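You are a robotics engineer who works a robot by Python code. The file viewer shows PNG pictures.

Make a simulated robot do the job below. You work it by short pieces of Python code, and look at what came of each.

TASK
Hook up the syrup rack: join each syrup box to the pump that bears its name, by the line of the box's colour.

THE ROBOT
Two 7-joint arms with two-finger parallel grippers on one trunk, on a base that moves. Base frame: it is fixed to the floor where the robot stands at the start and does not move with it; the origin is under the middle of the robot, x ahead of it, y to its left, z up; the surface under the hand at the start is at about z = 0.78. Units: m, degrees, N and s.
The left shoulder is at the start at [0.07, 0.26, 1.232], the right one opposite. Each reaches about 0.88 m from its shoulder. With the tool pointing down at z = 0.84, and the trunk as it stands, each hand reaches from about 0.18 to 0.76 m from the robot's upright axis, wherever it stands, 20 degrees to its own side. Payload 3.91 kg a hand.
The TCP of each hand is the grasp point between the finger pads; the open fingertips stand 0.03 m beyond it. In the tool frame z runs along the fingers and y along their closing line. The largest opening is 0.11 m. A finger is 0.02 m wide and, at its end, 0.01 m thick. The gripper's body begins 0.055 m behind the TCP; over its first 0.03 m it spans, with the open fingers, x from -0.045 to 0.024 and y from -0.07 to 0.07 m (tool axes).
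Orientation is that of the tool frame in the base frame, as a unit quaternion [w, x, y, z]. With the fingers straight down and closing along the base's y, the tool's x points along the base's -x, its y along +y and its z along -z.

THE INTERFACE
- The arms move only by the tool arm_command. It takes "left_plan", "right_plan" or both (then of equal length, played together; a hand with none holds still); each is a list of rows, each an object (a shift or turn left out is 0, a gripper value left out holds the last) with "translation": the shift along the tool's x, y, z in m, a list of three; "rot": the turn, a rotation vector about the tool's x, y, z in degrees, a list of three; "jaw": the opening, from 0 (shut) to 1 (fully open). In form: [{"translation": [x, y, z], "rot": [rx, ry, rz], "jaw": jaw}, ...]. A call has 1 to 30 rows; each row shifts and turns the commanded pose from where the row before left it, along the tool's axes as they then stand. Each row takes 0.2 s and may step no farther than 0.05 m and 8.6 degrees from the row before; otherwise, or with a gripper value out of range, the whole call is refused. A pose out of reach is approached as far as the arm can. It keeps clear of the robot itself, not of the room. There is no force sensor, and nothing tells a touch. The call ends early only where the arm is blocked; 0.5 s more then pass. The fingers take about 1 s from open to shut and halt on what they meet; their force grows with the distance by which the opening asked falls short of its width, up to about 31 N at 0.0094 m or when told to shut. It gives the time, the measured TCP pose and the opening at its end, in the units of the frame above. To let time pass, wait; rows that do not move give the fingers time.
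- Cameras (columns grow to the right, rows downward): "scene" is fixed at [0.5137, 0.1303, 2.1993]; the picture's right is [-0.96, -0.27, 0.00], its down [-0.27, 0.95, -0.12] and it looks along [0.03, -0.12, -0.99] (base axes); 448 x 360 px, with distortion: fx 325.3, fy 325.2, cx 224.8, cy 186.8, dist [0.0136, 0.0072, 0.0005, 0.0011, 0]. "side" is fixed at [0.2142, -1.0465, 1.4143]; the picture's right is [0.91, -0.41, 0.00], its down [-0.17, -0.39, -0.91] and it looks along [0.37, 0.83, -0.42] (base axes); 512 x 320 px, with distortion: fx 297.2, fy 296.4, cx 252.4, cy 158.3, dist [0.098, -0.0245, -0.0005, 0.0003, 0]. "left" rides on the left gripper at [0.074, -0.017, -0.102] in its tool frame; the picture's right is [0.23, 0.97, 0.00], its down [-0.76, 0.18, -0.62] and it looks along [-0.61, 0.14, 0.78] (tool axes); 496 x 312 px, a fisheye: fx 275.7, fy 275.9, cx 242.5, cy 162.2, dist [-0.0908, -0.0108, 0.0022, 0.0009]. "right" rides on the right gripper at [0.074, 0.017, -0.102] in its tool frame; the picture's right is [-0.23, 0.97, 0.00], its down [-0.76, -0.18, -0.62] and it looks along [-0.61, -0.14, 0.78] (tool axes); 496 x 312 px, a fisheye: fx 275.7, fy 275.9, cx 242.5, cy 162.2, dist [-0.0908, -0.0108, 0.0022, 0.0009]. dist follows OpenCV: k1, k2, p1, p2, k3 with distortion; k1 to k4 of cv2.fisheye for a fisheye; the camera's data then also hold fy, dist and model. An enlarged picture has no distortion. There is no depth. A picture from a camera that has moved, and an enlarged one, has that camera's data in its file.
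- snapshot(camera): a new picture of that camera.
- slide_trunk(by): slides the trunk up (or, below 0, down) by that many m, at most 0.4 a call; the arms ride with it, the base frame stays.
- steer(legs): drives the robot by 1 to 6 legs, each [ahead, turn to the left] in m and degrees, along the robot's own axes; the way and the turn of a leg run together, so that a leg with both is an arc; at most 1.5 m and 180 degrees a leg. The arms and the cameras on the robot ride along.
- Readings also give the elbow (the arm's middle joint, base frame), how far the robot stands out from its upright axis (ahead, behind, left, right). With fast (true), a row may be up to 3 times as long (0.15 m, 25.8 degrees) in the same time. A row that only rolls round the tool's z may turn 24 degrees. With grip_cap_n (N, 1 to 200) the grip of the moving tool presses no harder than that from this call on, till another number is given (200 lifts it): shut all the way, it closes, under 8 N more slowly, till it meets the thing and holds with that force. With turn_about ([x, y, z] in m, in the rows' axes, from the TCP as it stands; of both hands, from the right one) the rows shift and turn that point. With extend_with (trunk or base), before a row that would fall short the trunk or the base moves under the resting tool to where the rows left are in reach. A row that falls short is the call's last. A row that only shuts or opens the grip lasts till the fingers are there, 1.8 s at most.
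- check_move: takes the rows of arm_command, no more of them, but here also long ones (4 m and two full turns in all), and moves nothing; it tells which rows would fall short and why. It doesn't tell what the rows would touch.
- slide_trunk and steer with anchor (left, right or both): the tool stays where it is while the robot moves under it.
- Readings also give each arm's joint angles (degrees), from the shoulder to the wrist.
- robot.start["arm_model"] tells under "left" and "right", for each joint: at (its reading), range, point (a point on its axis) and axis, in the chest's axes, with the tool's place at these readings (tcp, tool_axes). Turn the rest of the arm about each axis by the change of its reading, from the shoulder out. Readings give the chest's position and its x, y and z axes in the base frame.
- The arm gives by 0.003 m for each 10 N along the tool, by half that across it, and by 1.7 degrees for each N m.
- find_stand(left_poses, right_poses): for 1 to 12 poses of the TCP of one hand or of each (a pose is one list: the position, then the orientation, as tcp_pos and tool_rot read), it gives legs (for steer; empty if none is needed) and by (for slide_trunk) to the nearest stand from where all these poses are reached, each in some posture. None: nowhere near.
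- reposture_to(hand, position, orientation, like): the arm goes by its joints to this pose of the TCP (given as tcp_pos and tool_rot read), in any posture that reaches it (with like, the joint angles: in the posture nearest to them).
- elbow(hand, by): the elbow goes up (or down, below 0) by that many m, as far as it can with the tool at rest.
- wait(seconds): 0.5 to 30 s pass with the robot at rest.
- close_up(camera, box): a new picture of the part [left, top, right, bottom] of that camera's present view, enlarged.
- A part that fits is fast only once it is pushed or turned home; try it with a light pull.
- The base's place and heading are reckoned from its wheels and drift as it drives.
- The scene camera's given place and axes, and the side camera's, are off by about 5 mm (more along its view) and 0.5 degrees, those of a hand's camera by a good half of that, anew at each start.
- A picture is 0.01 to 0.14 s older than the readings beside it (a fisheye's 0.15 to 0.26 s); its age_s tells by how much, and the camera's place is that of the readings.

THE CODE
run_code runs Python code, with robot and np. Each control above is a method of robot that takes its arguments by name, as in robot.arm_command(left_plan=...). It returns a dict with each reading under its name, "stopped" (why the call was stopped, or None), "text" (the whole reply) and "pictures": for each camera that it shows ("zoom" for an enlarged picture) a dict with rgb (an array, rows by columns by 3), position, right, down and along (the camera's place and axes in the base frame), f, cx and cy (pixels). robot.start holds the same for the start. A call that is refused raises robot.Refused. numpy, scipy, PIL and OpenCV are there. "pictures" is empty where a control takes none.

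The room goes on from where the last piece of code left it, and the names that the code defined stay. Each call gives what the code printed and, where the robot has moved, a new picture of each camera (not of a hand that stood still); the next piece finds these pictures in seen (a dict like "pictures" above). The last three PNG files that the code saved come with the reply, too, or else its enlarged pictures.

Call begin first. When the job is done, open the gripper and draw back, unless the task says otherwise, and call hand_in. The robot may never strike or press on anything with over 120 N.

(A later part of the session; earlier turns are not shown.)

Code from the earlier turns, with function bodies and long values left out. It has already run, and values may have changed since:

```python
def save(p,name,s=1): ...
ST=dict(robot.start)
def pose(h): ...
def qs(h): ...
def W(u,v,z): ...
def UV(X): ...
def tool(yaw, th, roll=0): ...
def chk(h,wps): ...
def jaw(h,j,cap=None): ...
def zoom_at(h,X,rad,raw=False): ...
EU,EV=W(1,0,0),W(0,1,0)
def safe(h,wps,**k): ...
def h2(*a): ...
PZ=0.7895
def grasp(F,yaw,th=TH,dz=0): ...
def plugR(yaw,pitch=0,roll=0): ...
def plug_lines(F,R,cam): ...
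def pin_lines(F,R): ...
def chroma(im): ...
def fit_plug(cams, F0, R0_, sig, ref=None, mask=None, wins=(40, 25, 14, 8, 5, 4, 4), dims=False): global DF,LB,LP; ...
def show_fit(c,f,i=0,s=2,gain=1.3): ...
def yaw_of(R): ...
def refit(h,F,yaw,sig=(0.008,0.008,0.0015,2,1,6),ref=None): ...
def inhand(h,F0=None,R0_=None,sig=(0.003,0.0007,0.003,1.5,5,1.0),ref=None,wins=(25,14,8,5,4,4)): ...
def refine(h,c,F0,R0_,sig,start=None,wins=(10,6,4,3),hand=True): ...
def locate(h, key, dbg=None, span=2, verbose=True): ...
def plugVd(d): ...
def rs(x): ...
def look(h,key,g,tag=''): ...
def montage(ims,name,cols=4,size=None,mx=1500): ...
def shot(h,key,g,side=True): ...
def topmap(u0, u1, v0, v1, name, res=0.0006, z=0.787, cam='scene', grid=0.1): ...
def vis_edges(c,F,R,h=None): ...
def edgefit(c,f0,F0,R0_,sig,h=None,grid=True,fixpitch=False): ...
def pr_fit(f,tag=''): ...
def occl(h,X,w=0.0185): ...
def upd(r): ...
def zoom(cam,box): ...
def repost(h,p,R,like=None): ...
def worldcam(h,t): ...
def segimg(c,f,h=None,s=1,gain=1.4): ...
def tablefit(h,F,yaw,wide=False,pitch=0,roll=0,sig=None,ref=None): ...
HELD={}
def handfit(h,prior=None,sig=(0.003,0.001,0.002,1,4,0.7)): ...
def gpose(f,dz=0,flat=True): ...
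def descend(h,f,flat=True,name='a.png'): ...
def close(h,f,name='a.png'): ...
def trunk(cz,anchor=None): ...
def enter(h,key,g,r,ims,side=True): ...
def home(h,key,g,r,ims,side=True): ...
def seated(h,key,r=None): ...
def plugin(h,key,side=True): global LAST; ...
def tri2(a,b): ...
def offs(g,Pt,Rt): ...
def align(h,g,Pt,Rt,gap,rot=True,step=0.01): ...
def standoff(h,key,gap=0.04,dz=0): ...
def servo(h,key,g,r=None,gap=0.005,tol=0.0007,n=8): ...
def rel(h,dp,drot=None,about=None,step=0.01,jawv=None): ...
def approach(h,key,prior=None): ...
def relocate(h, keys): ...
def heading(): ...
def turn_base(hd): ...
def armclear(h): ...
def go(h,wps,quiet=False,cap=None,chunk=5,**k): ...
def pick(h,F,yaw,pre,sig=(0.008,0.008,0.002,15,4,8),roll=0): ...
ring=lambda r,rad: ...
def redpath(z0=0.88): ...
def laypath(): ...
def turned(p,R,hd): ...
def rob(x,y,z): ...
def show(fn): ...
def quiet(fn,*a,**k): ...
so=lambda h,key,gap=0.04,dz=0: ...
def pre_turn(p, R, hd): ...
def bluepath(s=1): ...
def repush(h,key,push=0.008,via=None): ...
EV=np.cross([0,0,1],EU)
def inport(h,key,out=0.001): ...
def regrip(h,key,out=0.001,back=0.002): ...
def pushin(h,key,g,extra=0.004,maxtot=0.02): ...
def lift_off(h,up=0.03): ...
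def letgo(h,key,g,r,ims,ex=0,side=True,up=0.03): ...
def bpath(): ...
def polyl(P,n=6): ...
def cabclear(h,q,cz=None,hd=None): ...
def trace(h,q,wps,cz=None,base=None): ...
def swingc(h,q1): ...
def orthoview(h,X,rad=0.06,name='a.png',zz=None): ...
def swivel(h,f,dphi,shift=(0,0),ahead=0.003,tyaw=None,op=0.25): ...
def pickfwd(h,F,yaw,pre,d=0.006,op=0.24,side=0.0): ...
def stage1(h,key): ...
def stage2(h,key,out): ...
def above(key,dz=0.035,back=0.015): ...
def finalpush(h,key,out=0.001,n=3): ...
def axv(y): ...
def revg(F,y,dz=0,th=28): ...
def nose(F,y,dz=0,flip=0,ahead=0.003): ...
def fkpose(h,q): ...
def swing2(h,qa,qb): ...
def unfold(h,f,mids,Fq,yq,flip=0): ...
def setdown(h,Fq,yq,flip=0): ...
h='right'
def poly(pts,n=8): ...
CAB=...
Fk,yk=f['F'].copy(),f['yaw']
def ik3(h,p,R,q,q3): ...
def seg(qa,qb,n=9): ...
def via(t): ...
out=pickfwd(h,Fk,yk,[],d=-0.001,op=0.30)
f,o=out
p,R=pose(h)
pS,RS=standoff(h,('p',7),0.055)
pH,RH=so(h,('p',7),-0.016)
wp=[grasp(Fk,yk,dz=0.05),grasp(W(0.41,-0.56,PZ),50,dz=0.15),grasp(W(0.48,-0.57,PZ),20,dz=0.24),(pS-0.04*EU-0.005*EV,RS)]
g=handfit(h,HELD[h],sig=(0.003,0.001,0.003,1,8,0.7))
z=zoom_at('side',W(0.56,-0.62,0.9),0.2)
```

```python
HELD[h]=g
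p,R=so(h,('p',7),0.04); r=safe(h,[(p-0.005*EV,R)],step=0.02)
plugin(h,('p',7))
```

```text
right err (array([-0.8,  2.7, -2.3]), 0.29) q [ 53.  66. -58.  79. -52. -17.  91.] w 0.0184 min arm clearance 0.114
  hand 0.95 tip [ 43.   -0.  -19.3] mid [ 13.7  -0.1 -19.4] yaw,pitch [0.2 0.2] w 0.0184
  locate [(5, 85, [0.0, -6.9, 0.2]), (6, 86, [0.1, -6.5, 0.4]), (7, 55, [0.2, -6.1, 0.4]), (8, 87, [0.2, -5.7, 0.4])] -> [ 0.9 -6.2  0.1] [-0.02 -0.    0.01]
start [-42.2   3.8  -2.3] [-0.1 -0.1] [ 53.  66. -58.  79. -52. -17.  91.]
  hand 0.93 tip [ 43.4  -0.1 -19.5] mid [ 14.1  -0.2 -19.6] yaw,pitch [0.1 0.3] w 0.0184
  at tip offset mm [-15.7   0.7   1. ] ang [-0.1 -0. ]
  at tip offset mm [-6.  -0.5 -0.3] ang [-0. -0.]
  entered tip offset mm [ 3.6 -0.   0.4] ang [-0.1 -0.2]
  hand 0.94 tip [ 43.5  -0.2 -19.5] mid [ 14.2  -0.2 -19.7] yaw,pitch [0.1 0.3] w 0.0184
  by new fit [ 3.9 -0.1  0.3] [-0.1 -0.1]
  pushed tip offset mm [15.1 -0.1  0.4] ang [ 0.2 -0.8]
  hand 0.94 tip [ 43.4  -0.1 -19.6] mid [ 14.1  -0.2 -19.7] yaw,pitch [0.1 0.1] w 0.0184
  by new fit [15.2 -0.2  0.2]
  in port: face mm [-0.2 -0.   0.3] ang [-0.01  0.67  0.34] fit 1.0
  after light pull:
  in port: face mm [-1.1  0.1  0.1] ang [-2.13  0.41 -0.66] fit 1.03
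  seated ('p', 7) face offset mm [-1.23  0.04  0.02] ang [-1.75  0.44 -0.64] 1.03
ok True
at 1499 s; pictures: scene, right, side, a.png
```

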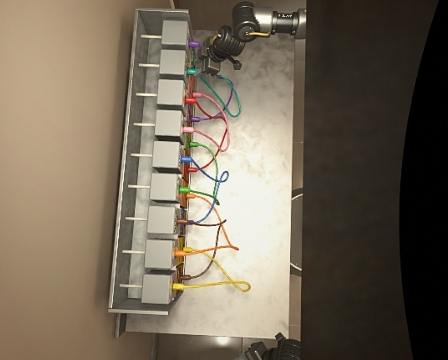

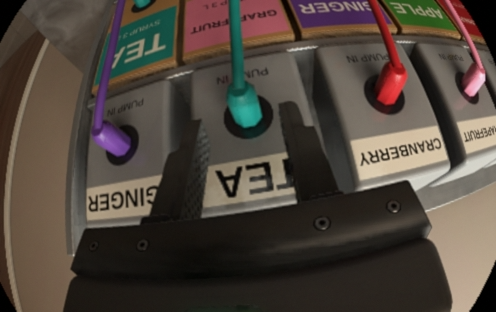

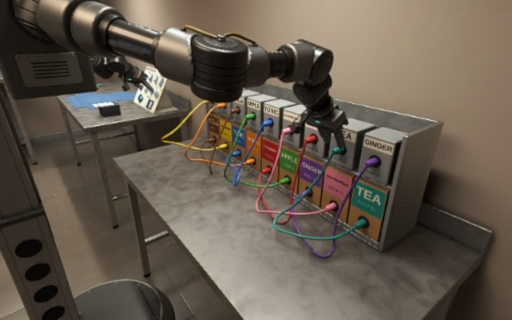

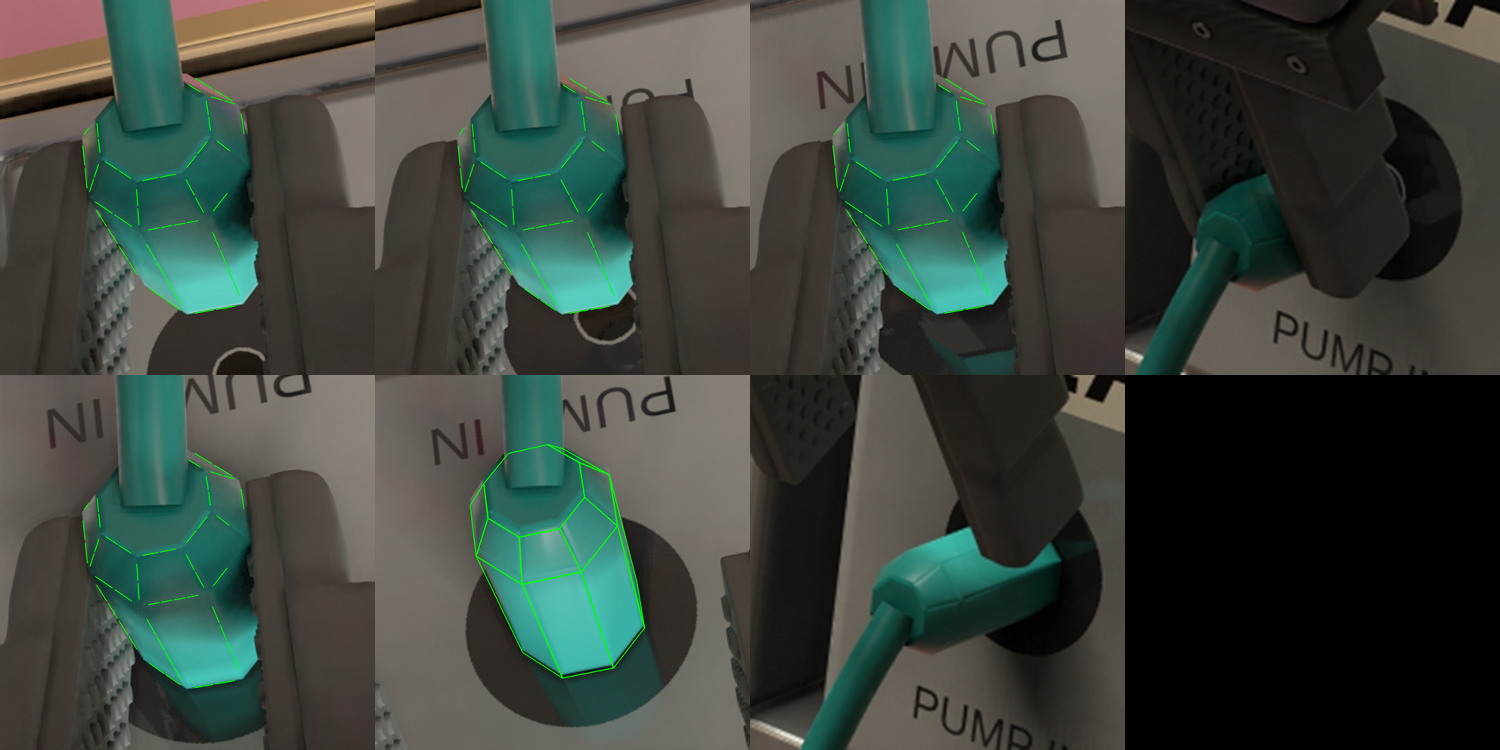

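```python
o=finalpush(h,('p',7)); print(o)
```

```text
in port: face mm [-1.4  0.1  0.3] ang [-0.88 -0.03 -0.37] fit 1.04
  to go mm [-1.1  0.1 33.1] deg [-0.1 -0.1 -0.1]
  in port: face mm [-1.1  0.1  0.1] ang [-1.93  0.36 -0.8 ] fit 1.03
  to go mm [-0.5 -0.1 17.7] deg [-0.1 -0.3 -0.1]
  in port: face mm [-1.1  0.1  0. ] ang [-0.57 -0.49 -0.45] fit 1.03
  to go mm [ 1.4  0.3 -1.7] deg [-0.1 -0.1 -0.2]
  hand 0.95 tip [ 47.3  -0.4 -20.1] mid [ 18.   -0.2 -20.4] yaw,pitch [-0.4  0.8] w 0.0181
  gripped tip offset mm [14.3 -0.2  0.3] ang [-0.4  0.5]
  pushed tip offset mm [15.3 -0.1  0.3] ang [-0.2 -0.1]
  final:
  in port: face mm [-0.3  0.   0.3] ang [-2.13  1.21 -0.35] fit 1.03
[-0.0003  0.      0.0003]
at 1507 s; pictures: scene, right, side, 3170_zoom.png, 3171_zoom.png, 3172_zoom.png
```

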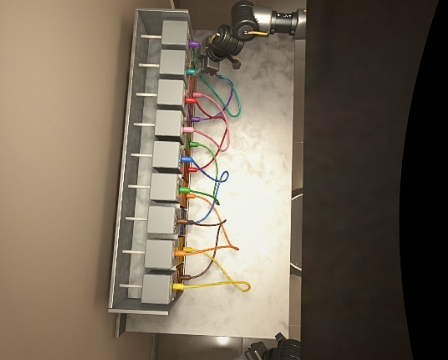

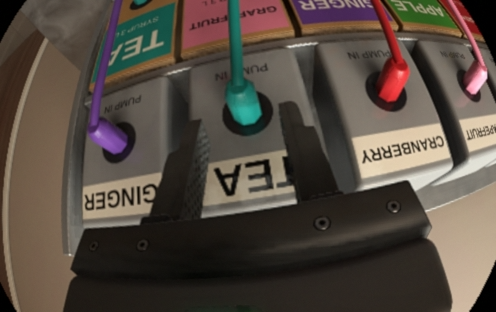

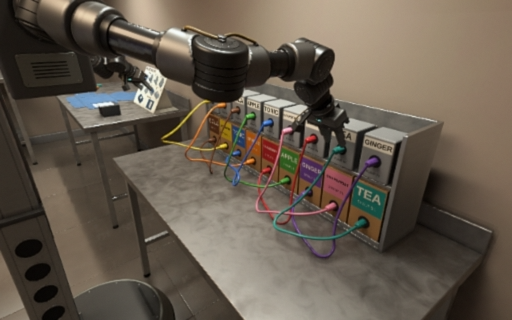

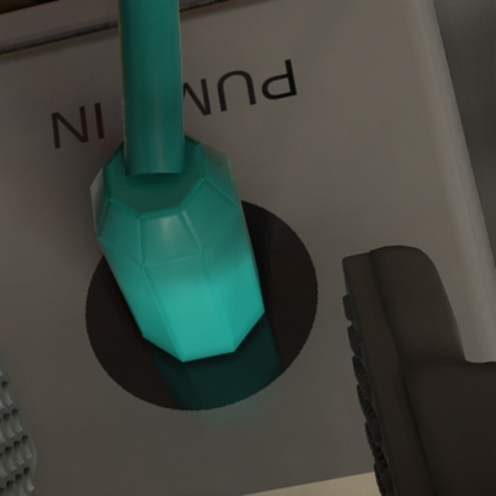

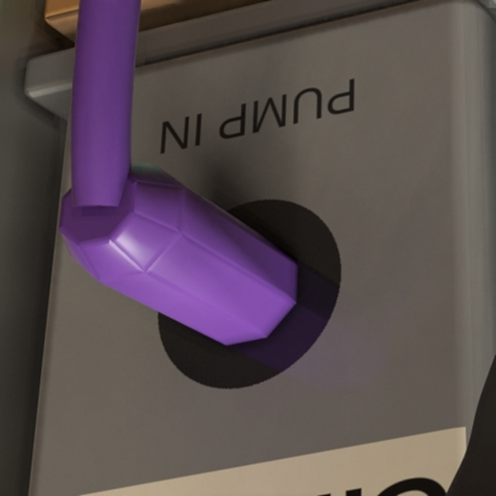

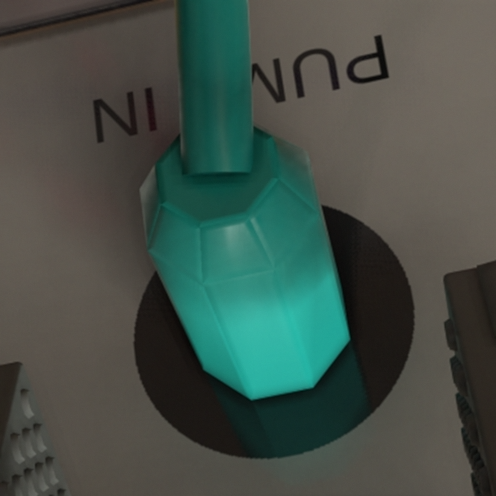

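```python
p,R=pose(h)
safe(h,[(p-0.04*EU+[0,0,0.02], tool(0,35))],step=0.02)
def survey(h,keys,name='a.png'):
    ims=[]
    for k in keys:
        try:
            print(k,end=''); ims.append(inport(h,k)[4])
        except Exception as e: print(' fail',repr(e)[:80])
    montage(ims,name,size=300)
survey(h,[('p',8),('p',7),('p',6),('p',5),('b',8),('b',7),('b',6),('b',5)])
```

```text
right err (array([0.3, 0.8, 0. ]), 0.24) q [ 56.  70. -54.  84. -56. -17.  94.] w 0.0422 min arm clearance 0.138
('p', 8)  in port: face mm [ 0.4 -0.1  0.1] ang [-1.62  0.   -0.16] fit 1.01
('p', 7)  in port: face mm [ 0.  -0.   0.1] ang [-0.53  0.38 -0.02] fit 1.05
('p', 6)  in port: face mm [-1.4 -0.1  0.3] ang [-1.67  0.95  0.35] fit 1.09
('p', 5)  in port: face mm [-0.3  0.2 -0. ] ang [-1.72 -0.42 -0.18] fit 0.96
('b', 8) fail TypeError('cannot unpack non-iterable NoneType object')
('b', 7) fail TypeError('cannot unpack non-iterable NoneType object')
('b', 6) fail TypeError('cannot unpack non-iterable NoneType object')
('b', 5) fail TypeError('cannot unpack non-iterable NoneType object')
at 1509 s; pictures: scene, right, side, a.png
```

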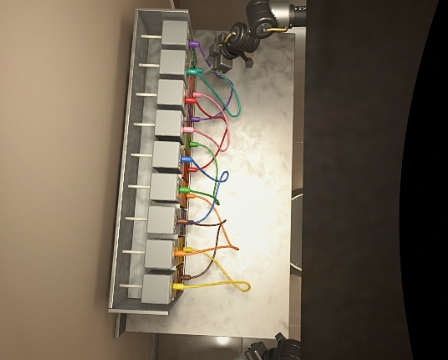

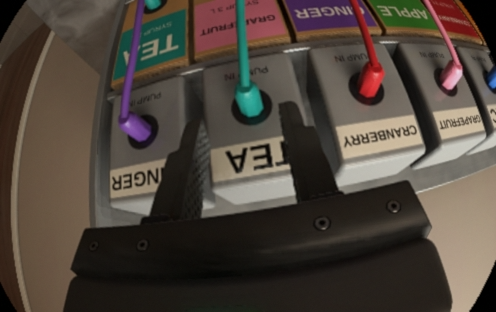

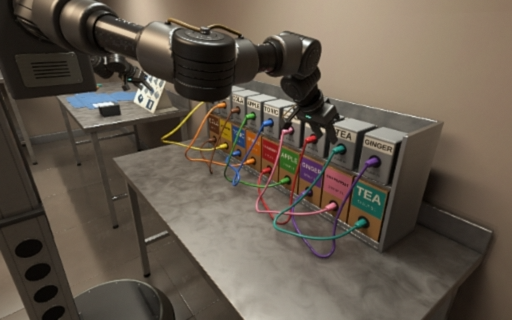

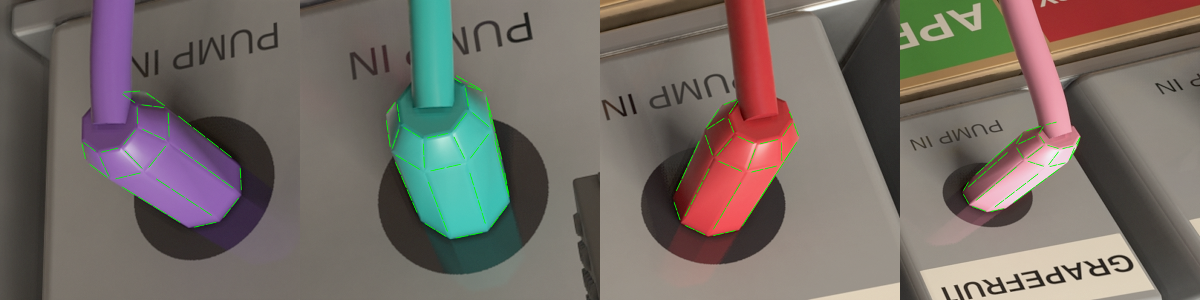

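```python
OFF=0.002*EU-0.006*EV
def goabove(h,key,off=OFF):
    p,R=above(key); p=p+off
    p0,_=pose(h)
    w=[(p-0.04*EU+[0,0,0.02],R),(p,R)]
    return safe(h,w,step=0.025)
def backoff(h):
    p,R=pose(h); return safe(h,[(p-0.04*EU+[0,0,0.02], tool(0,35))],step=0.02,quiet=True)
goabove(h,('p',6))
survey(h,[('p',6),('p',6),('p',5),('p',7)])
```

```text
right err (array([ 0.3,  0.9, -0.8]), 0.31) q [ 61.  56. -58.  85. -63. -28. 104.] w 0.0422 min arm clearance 0.087
('p', 6)  in port: face mm [-1.   0.1  0.3] ang [-2.02  0.9  -0.62] fit 1.03
('p', 6)  in port: face mm [-1.   0.1  0.3] ang [-2.07  1.01 -0.68] fit 1.03
('p', 5)  in port: face mm [-0.2  0.1  0. ] ang [ 0.21 -0.98 -0.13] fit 1.05
('p', 7)  in port: face mm [ 0.  -0.2  0.2] ang [-2.27 -0.1  -0.33] fit 1.0
at 1511 s; pictures: scene, right, side, a.png
```

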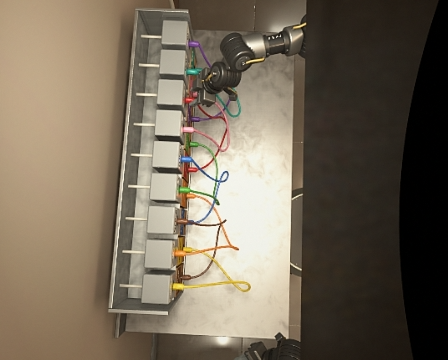

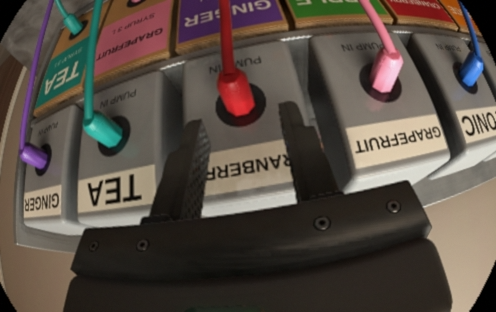

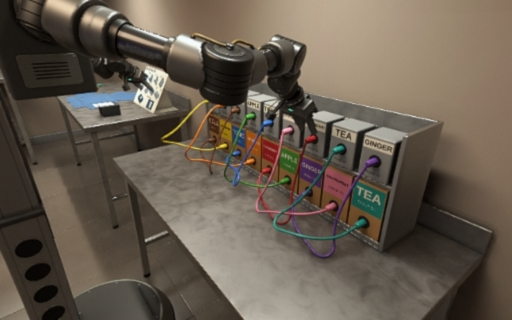

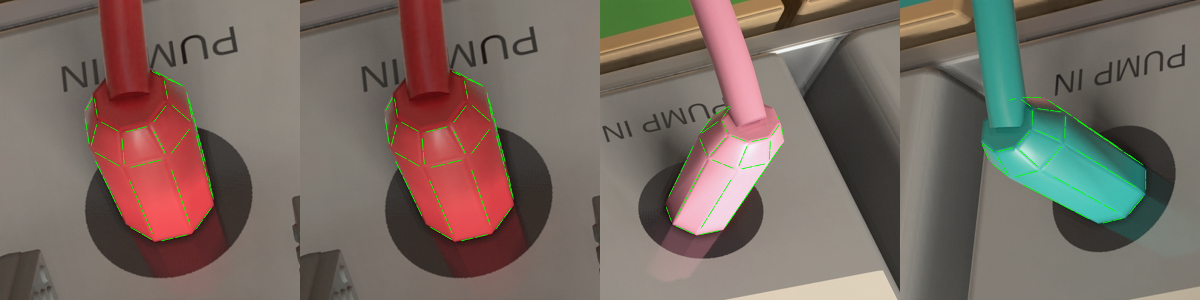

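```python
o=finalpush(h,('p',6)); backoff(h)
p,R=above(('p',4)); trace(h,qs(h),[pose(h),(p+OFF-0.04*EU+[0,0,0.02],R),(p+OFF,R)])
if goabove(h,('p',4)): survey(h,[('p',4),('p',3),('p',5),('p',6),('p',2)])
```

```text
in port: face mm [-1.1  0.1  0.3] ang [-2.14  1.01 -0.68] fit 1.03
  to go mm [ 9.2 -3.2 33.6] deg [ 0.1  0.1 -0.1]
  in port: face mm [-0.3 -0.  -0.1] ang [-0.59  0.04 -0.31] fit 1.02
  to go mm [ 4.5 -0.6 17. ] deg [ 0.1  0.1 -0.1]
  in port: face mm [-0.9  0.   0.2] ang [-0.82  0.2  -0.37] fit 1.03
  to go mm [1.2 1.  1. ] deg [ 0.1  0.1 -0.1]
  hand 0.95 tip [ 47.   -0.  -19.9] mid [ 17.7  -0.1 -19.9] yaw,pitch [ 0.2 -0.1] w 0.0184
  gripped tip offset mm [14.5  0.   0.3] ang [ 0. -0.]
  pushed tip offset mm [15.3  0.   0.2] ang [ 0.1 -0.3]
  final:
  in port: face mm [ 0.  -0.1  0.1] ang [-2.13  1.15 -0.23] fit 1.02
  1 [ 0.61 -0.24  1.13] 14 [  94.   36. -106.  107.  -64.  -32.  158.] 0.132 lines 0.055
  2 [ 0.65 -0.24  1.11] 14 [  89.   34. -103.   96.  -60.  -31.  148.] 0.087 lines 0.047
right err (array([ 1.5,  0.9, -0.9]), 0.19) q [ 80.  35. -87.  94. -68. -36. 142.] w 0.0423 min arm clearance 0.085
('p', 4)  in port: face mm [-0.1 -0.2 -0.1] ang [-1.11 -0.14  0.1 ] fit 1.0
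('p', 3)  in port: face mm [-0.6  0.1  0. ] ang [ 0.55 -0.26  0.22] fit 0.99
('p', 5)  in port: face mm [-1.   0.4  0.5] ang [-1.7  -0.72 -0.47] fit 1.03
('p', 6)  in port: face mm [ 0.2 -0.2  0.2] ang [-3.99  0.15 -0.07] fit 0.96
('p', 2)  in port: face mm [-0.2  0.4  0.3] ang [0.88 0.19 0.37] fit 0.84
at 1525 s; pictures: scene, right, side, a.png
```

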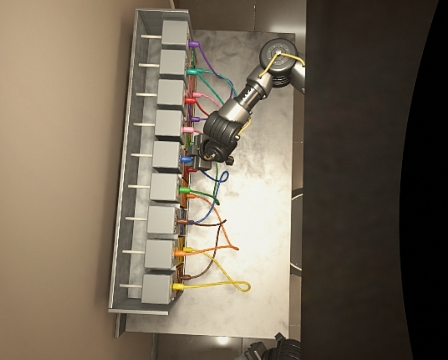

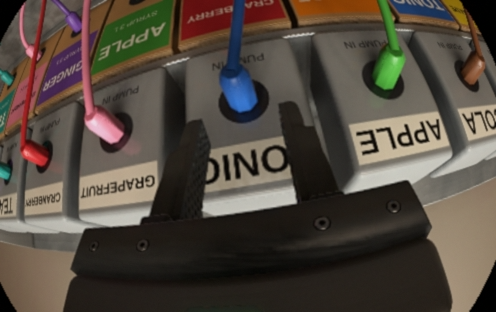

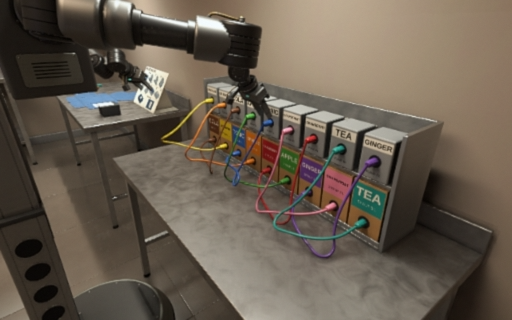

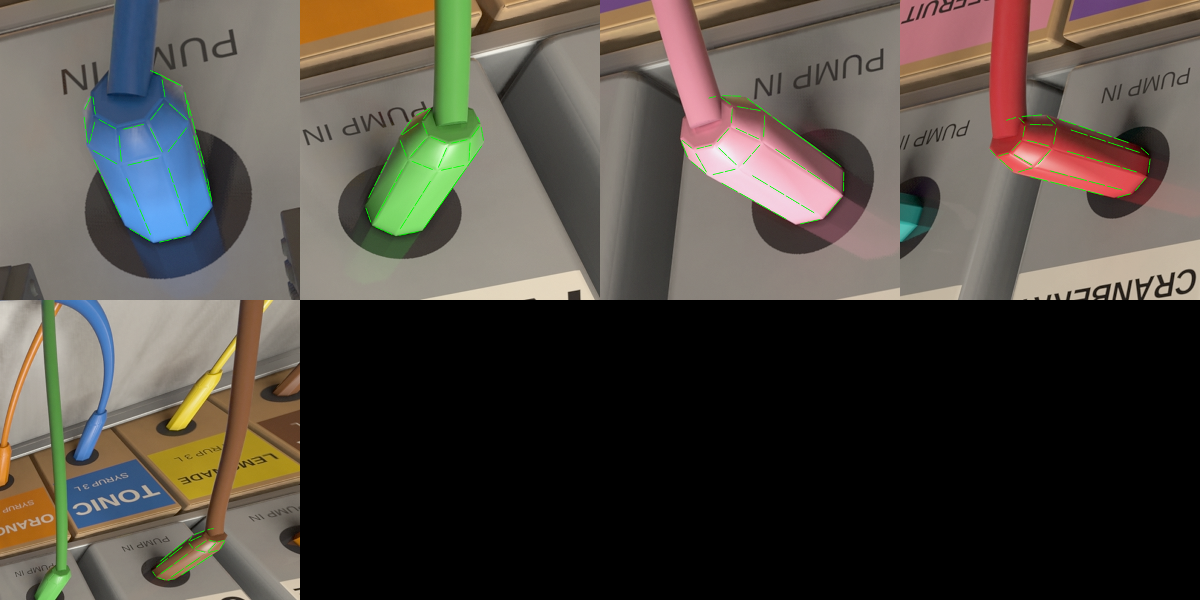

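```python
backoff(h)
w=[(W(0.53,-0.34,1.10),tool(0,30)),(W(0.52,-0.45,1.03),tool(0,25)),(W(0.53,-0.56,1.0),tool(0,22))]
CAB=np.concatenate([CAB,poly([(0.69,-0.56,1.056),(0.655,-0.56,1.056),(0.55,-0.54,0.88),(0.50,-0.55,0.83),(0.58,-0.65,0.84),(0.655,-0.67,0.85)],5)])
trace(h,qs(h),[pose(h)]+w)
```

```text
1 [ 0.53 -0.34  1.1 ] 14 [  92.   55. -111.  120.  -57.  -35.  149.] 0.135 lines 0.064
  2 [ 0.52 -0.45  1.03] 14 [ 73.  68. -98. 105. -47. -26. 120.] 0.135 lines 0.082
  3 [ 0.53 -0.56  1.  ] 14 [ 67.  70. -93.  85. -43. -11. 102.] 0.135 lines 0.065
at 1526 s; pictures: scene, right, side
```

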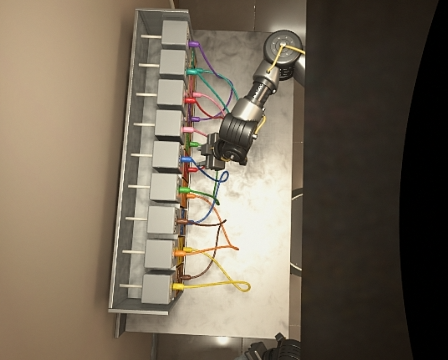

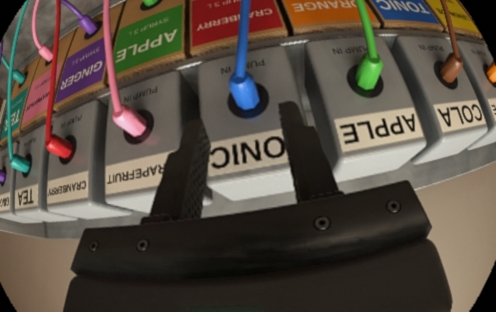

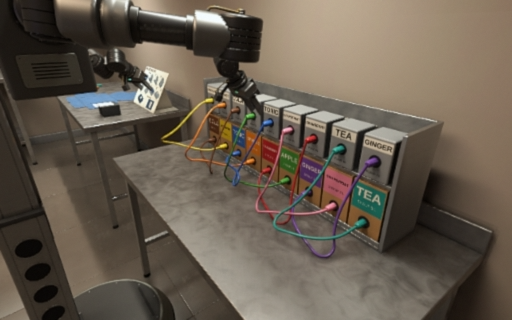

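```python
w=[(W(0.53,-0.30,1.10),tool(0,25)),(W(0.52,-0.34,1.04),tool(0,15))]
trace(h,qs(h),[pose(h)]+w)
if safe(h,w,step=0.025): survey(h,[('b',3),('b',4),('b',5),('b',6)],'a.png')
w=[(W(0.52,-0.57,1.04),tool(0,15))]
trace(h,qs(h),[pose(h)]+w)
if safe(h,w,step=0.025): survey(h,[('b',6),('b',7),('b',8)],'b.png')
```

```text
1 [ 0.53 -0.3   1.1 ] 12 [  95.   46. -114.  118.  -61.  -30.  159.] 0.135 lines 0.069
  2 [ 0.52 -0.34  1.04] 12 [  88.   49. -112.  108.  -59.  -21.  146.] 0.135 lines 0.091
right err (array([1.3, 0.2, 0.5]), 0.35) q [ 78.  52. -96. 108. -68. -24. 144.] w 0.0423 min arm clearance 0.165
('b', 3)  in port: face mm [-0.8 -0.1  0.2] ang [-2.34  0.01 -0.06] fit 1.01
('b', 4)  in port: face mm [-0.9 -0.1 -0.1] ang [-2.19  0.16  1.02] fit 1.01
('b', 5)  in port: face mm [-0.5 -0.   0.1] ang [-2.69 -0.61 -0.6 ] fit 1.09
('b', 6)  in port: face mm [-0.4  0.1  0.2] ang [-3.18 -1.25  0.82] fit 0.7
  1 [ 0.52 -0.57  1.04] 24 [  83.   70. -104.   85.  -55.   -5.  106.] 0.163 lines 0.078
right err (array([-2.1, -0.9, -0.4]), 0.33) q [ 76.  71. -95.  85. -58.  -7. 104.] w 0.0423 min arm clearance 0.166
('b', 6)  in port: face mm [-0.9 -0.1  0.1] ang [-2.22 -0.73  0.43] fit 1.01
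('b', 7)  in port: face mm [-0.7 -0.   0.5] ang [-1.84 -0.48  0.  ] fit 1.08
('b', 8)  in port: face mm [-1.8  0.6 -0.2] ang [-4.38  1.69 -0.65] fit 0.61
at 1532 s; pictures: scene, right, side, a.png, b.png
```

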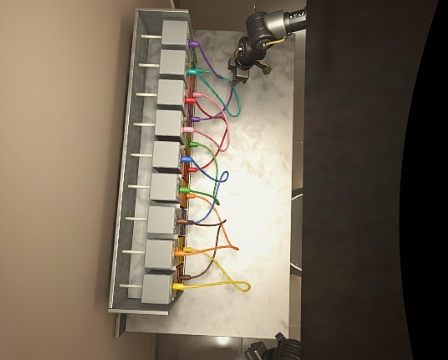

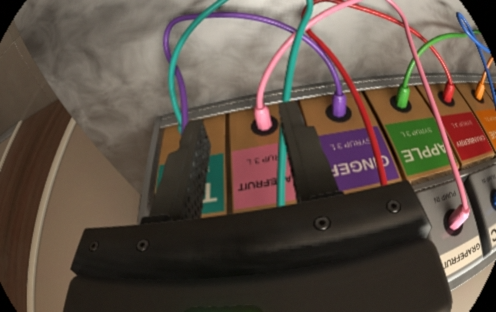

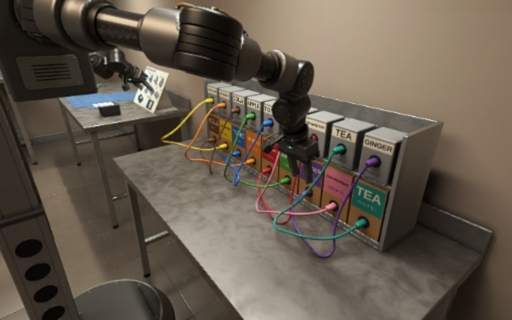

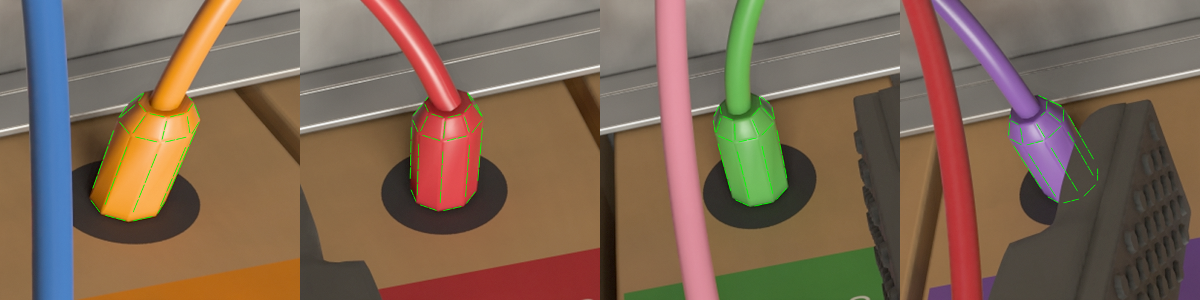

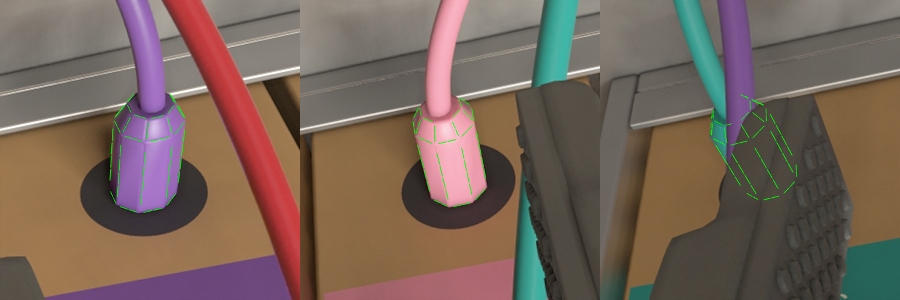

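```python
w=[(W(0.51,-0.70,1.04),tool(0,17))]
trace(h,qs(h),[pose(h)]+w)
if safe(h,w,step=0.025): survey(h,[('b',8),('b',7)],'b.png')
print(qs('left').round(),UV(pose('left')[0]),UV(pose('left')[1][:,2]))
wl=[(W(0.50,0.25,1.12),tool(0,25)),(W(0.51,0.10,1.06),tool(0,15))]
trace('left',qs('left'),[pose('left')]+wl); print(chk('left',wl))
```

```text
1 [ 0.51 -0.7   1.04] 30 [  79.   72. -103.   60.  -51.   10.   85.] 0.166 lines 0.085
right err (array([ 2.4, -1.7,  0. ]), 0.26) q [  78.   71. -102.   59.  -51.   11.   84.] w 0.0423 min arm clearance 0.175
('b', 8)  in port: face mm [-0.5 -0.1  0. ] ang [-2.15 -0.63 -0.05] fit 0.88
('b', 7)  in port: face mm [-0.3  0.   0. ] ang [-2.24  0.2   0.07] fit 1.02
[  66.   66. -115.  136.   56.  -95.   67.] [0.4411 0.422  1.1196] [ 0.6113  0.4236 -0.6685]
  1 [0.5  0.25 1.12] -1 [  17.   23.  -23.  130.   29. -113.    7.] 0 lines 0.102
left hand would fall short: row 2, 3 (row 2: the arm would meet the robot's body; short by 0.046 m and 10.0 degrees; another posture of the arm reaches the last pose; with extend_with the robot looks for a place from which the rows are in reach)
at 1535 s; pictures: scene, right, side, b.png
```

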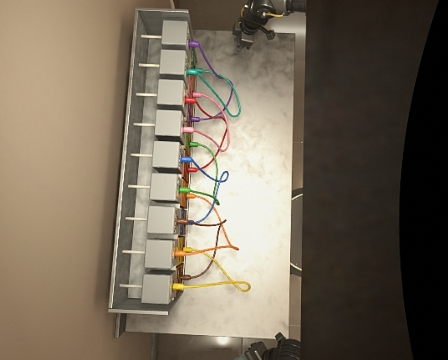

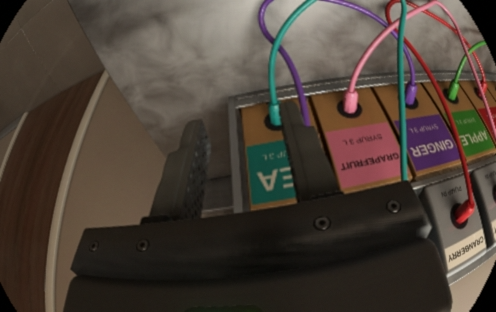

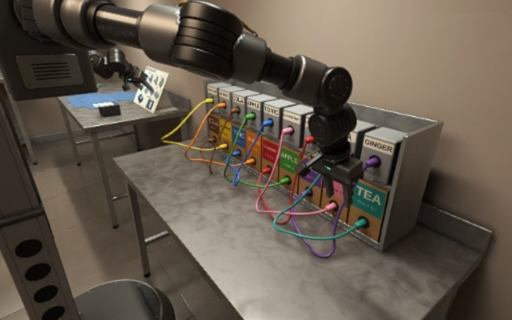

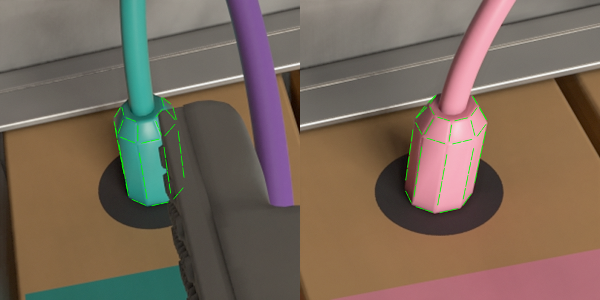

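```python
w=[(W(0.50,-0.50,1.10),tool(10,22)),(W(0.50,-0.20,1.11),tool(35,22)),(W(0.52,0.02,1.10),tool(45,22))]
trace(h,qs(h),[pose(h)]+w); print(chk(h,w))
```

```text
1 [ 0.5 -0.5  1.1] 29 [  91.   76. -106.  107.  -55.  -11.  108.] 0.176 lines 0.099
  2 [ 0.5  -0.2   1.11] 22 [  96.   39. -113.  122.  -56.  -21.  133.] 0.176 lines 0.101
  3 [0.52 0.02 1.1 ] 22 [  94.    6. -110.  100.  -55.  -16.  137.] 0.173 lines 0.072
every row is in reach
at 1535 s; pictures: scene, side
```

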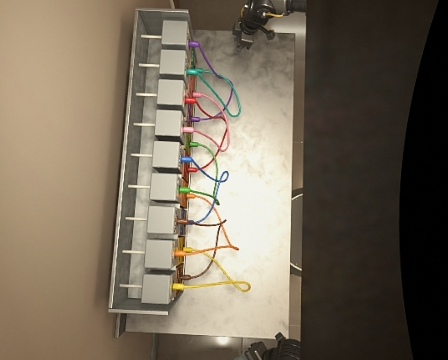

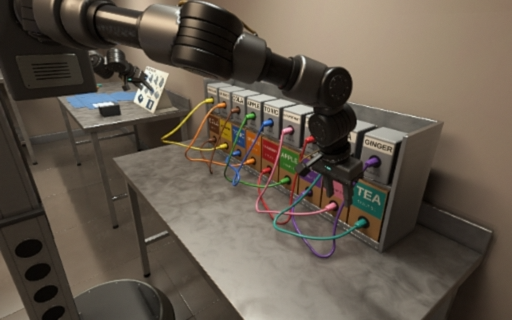

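```python
jaw(h,0.9,cap=200)
if safe(h,w,step=0.03): survey(h,[('b',0),('b',1),('b',2),('b',3)],'a.png')
```

```text
right err (array([-0.3,  1.9, -2.1]), 0.27) q [ 84.   8. -95.  98. -68. -22. 131.] w 0.0994 min arm clearance 0.173
('b', 0)  in port: face mm [-0.9 -0.1 -0.2] ang [-1.22 -0.55  0.05] fit 0.92
('b', 1)  in port: face mm [-0.9  0.  -0.2] ang [-2.13  0.6   0.44] fit 1.01
('b', 2)  in port: face mm [ 0.1 -0.1 -0.6] ang [-7.34 -0.5   0.06] fit 1.06
('b', 3)  in port: face mm [-0.4  0.  -0. ] ang [-3.84 -0.   -1.  ] fit 1.05
at 1545 s; pictures: scene, right, side, a.png
```

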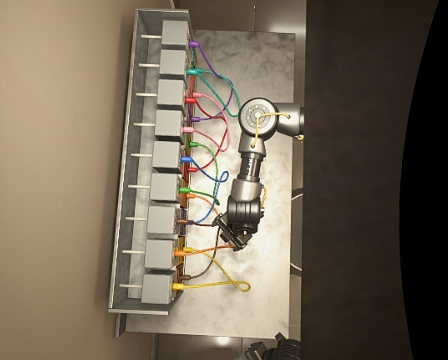

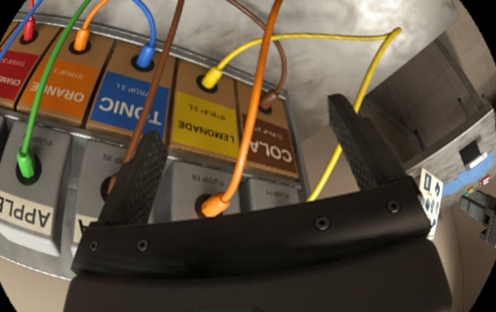

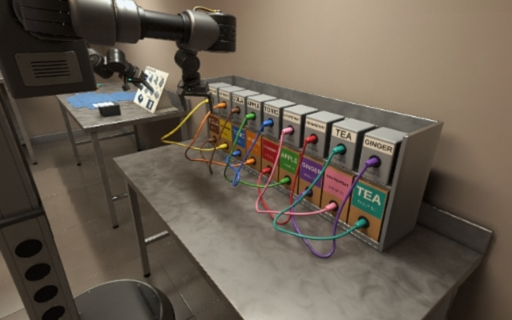

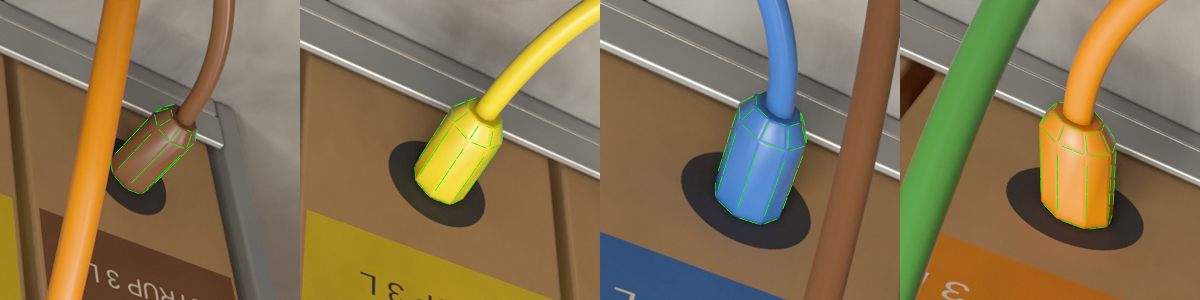

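```python
w=[(W(0.56,0.05,1.13),tool(40,45))]
trace(h,qs(h),[pose(h)]+w)
if safe(h,w,step=0.02): survey(h,[('p',0),('p',1),('p',2),('p',3)],'a.png')
```

```text
1 [0.56 0.05 1.13] 27 [ 81.  13. -97. 103. -47. -42. 124.] 0.171 lines 0.062
right err (array([-0. ,  0.6,  1. ]), 0.37) q [ 81.  13. -94. 103. -49. -42. 125.] w 0.0994 min arm clearance 0.171
('p', 0)  in port: face mm [-0.3  0.3 -0.1] ang [-3.12 -0.67 -0.43] fit 1.05
('p', 1)  in port: face mm [ 0.4  0.2 -0. ] ang [-0.65 -0.12  0.24] fit 1.05
('p', 2)  in port: face mm [0.  0.1 0. ] ang [-0.19  0.12 -0.31] fit 1.05
('p', 3) fail TypeError("'NoneType' object is not iterable")
at 1547 s; pictures: scene, right, side, a.png
```

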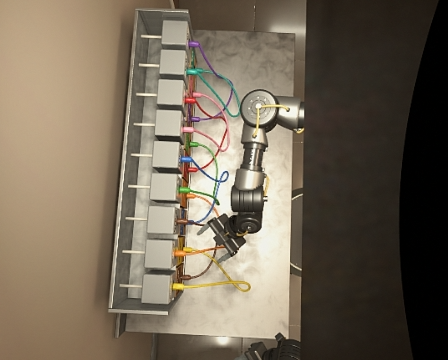

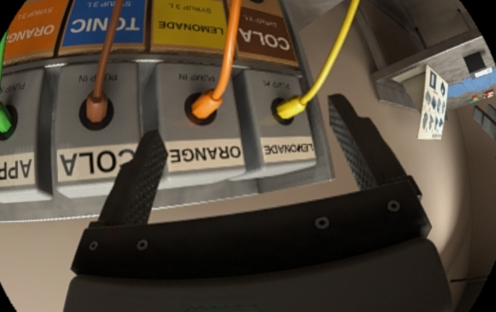

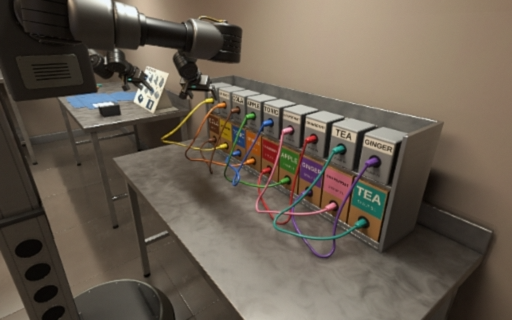

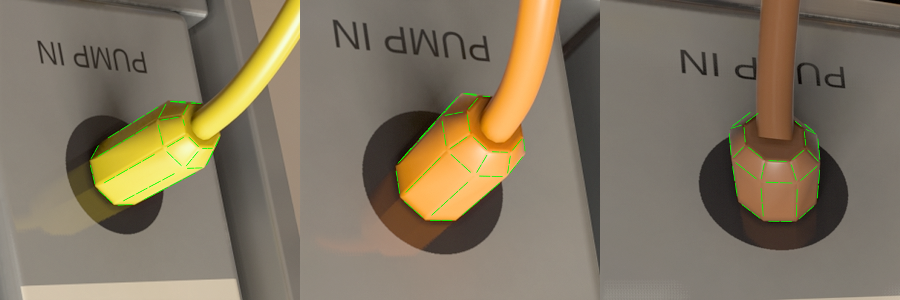

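```python
w=[(W(0.50,-0.05,1.14),tool(40,35)),(W(0.46,-0.30,1.14),tool(25,33)),(W(0.38,-0.62,1.13),tool(20,33))]
trace(h,qs(h),[pose(h)]+w)
safe(h,w,step=0.035)
jaw('right',1.0,cap=200); jaw('left',1.0,cap=200)
upd(robot.wait(seconds=15))
save(zoom_at('side',W(0.66,0.03,0.95),0.22),'a.png',2)
save(zoom_at('side',W(0.66,-0.45,0.95),0.24),'b.png',2)
topmap(0.3,0.85,-0.85,0.4,'c.png',0.001)
print(UV(pose('left')[0]),UV(pose('right')[0]),ST['left_gripper_width'],ST['right_gripper_width'])
```

```text
1 [ 0.5  -0.05  1.14] 22 [  96.   21. -110.  122.  -52.  -34.  144.] 0.171 lines 0.063
  2 [ 0.46 -0.3   1.14] 8 [  96.   64. -111.  136.  -52.  -32.  128.] 0.171 lines 0.116
  3 [ 0.38 -0.62  1.13] 8 [ 45. 106. -75. 107. -27.  10.  79.] 0.171 lines 0.159
right err (array([ 2.3, -2.1,  1.8]), 0.11) q [ 72. 104. -91. 106. -39.   9.  75.] w 0.0994 min arm clearance 0.231
[0.4417 0.421  1.12  ] [ 0.3823 -0.6222  1.1317] 0.1097 0.11
at 1571 s; pictures: scene, right, left, side, a.png, b.png, c.png
```

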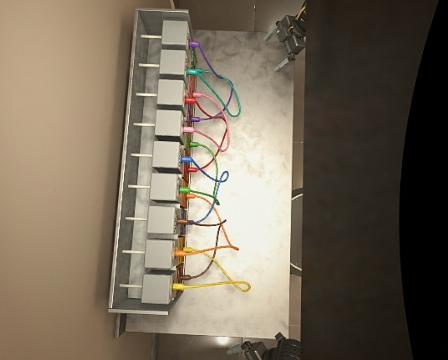

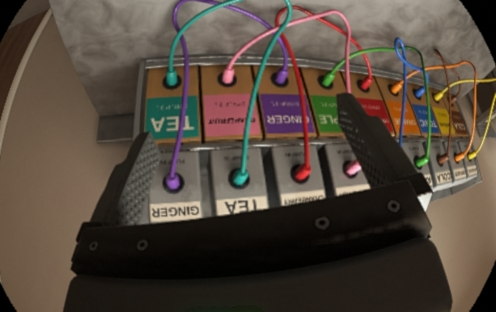

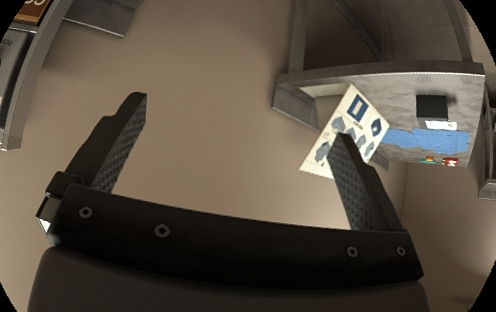

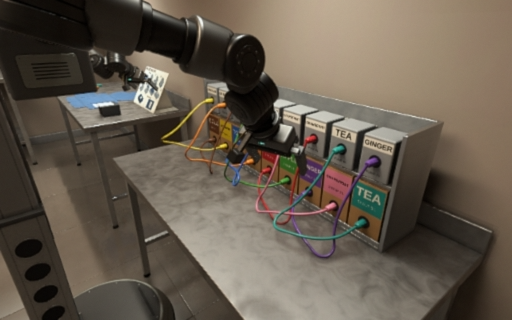

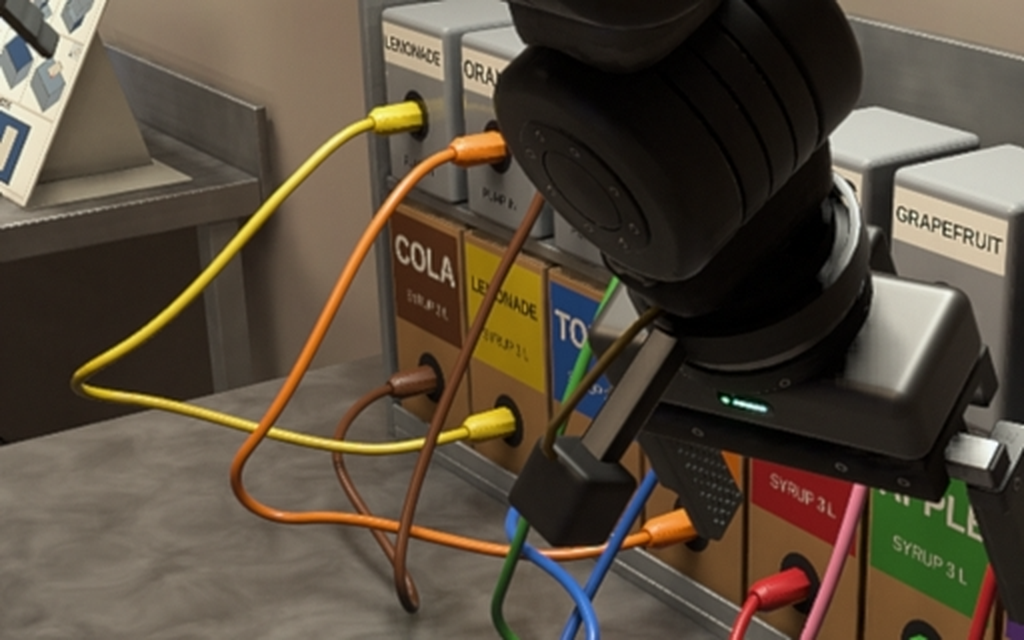

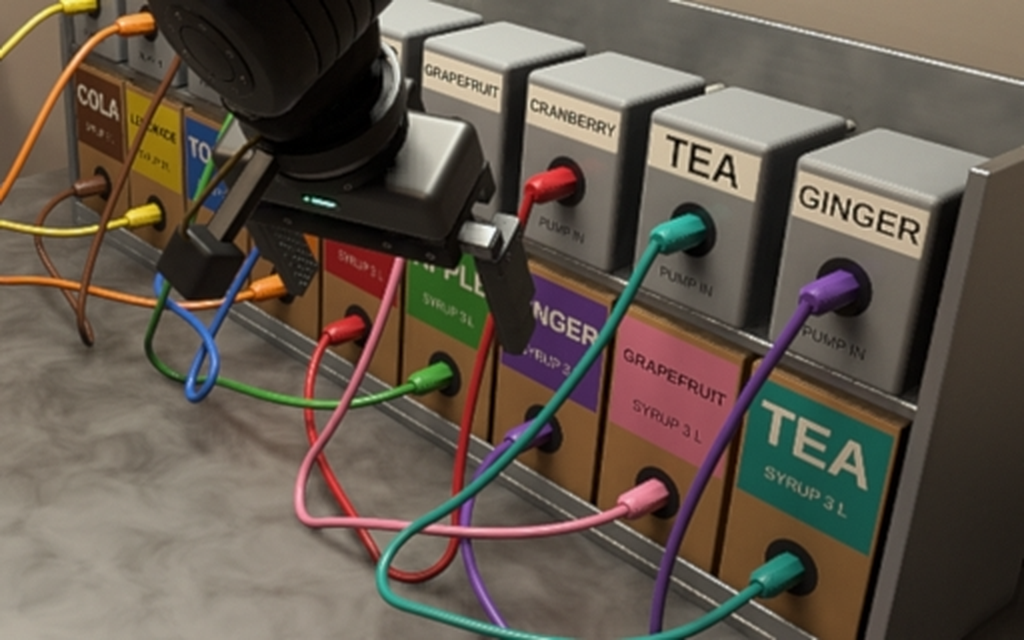

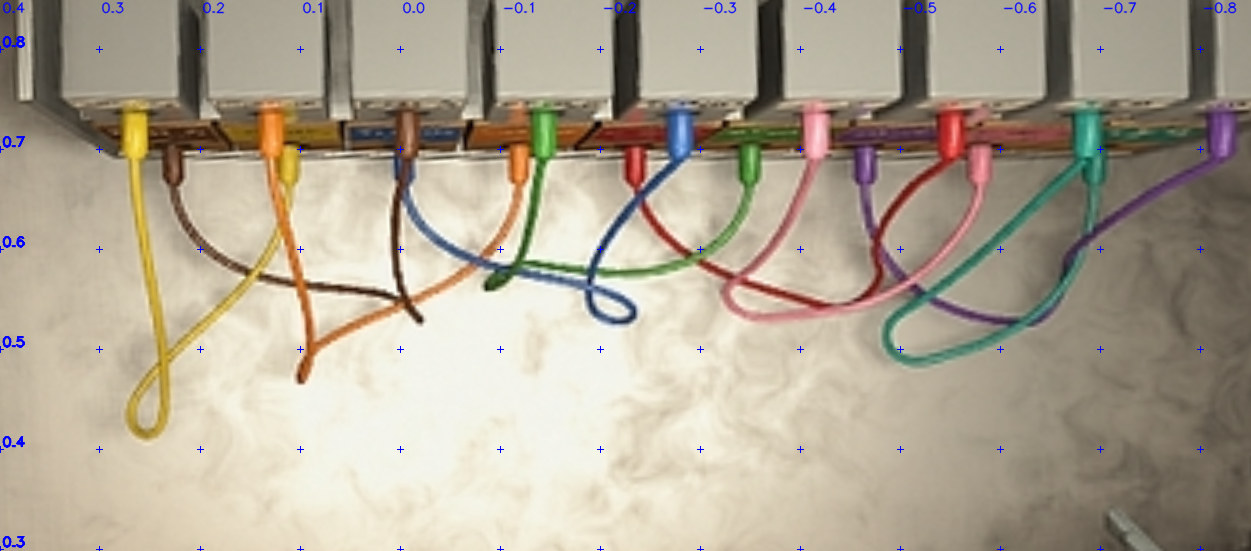

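Request:
hand_in()

```text
Handed in.
```

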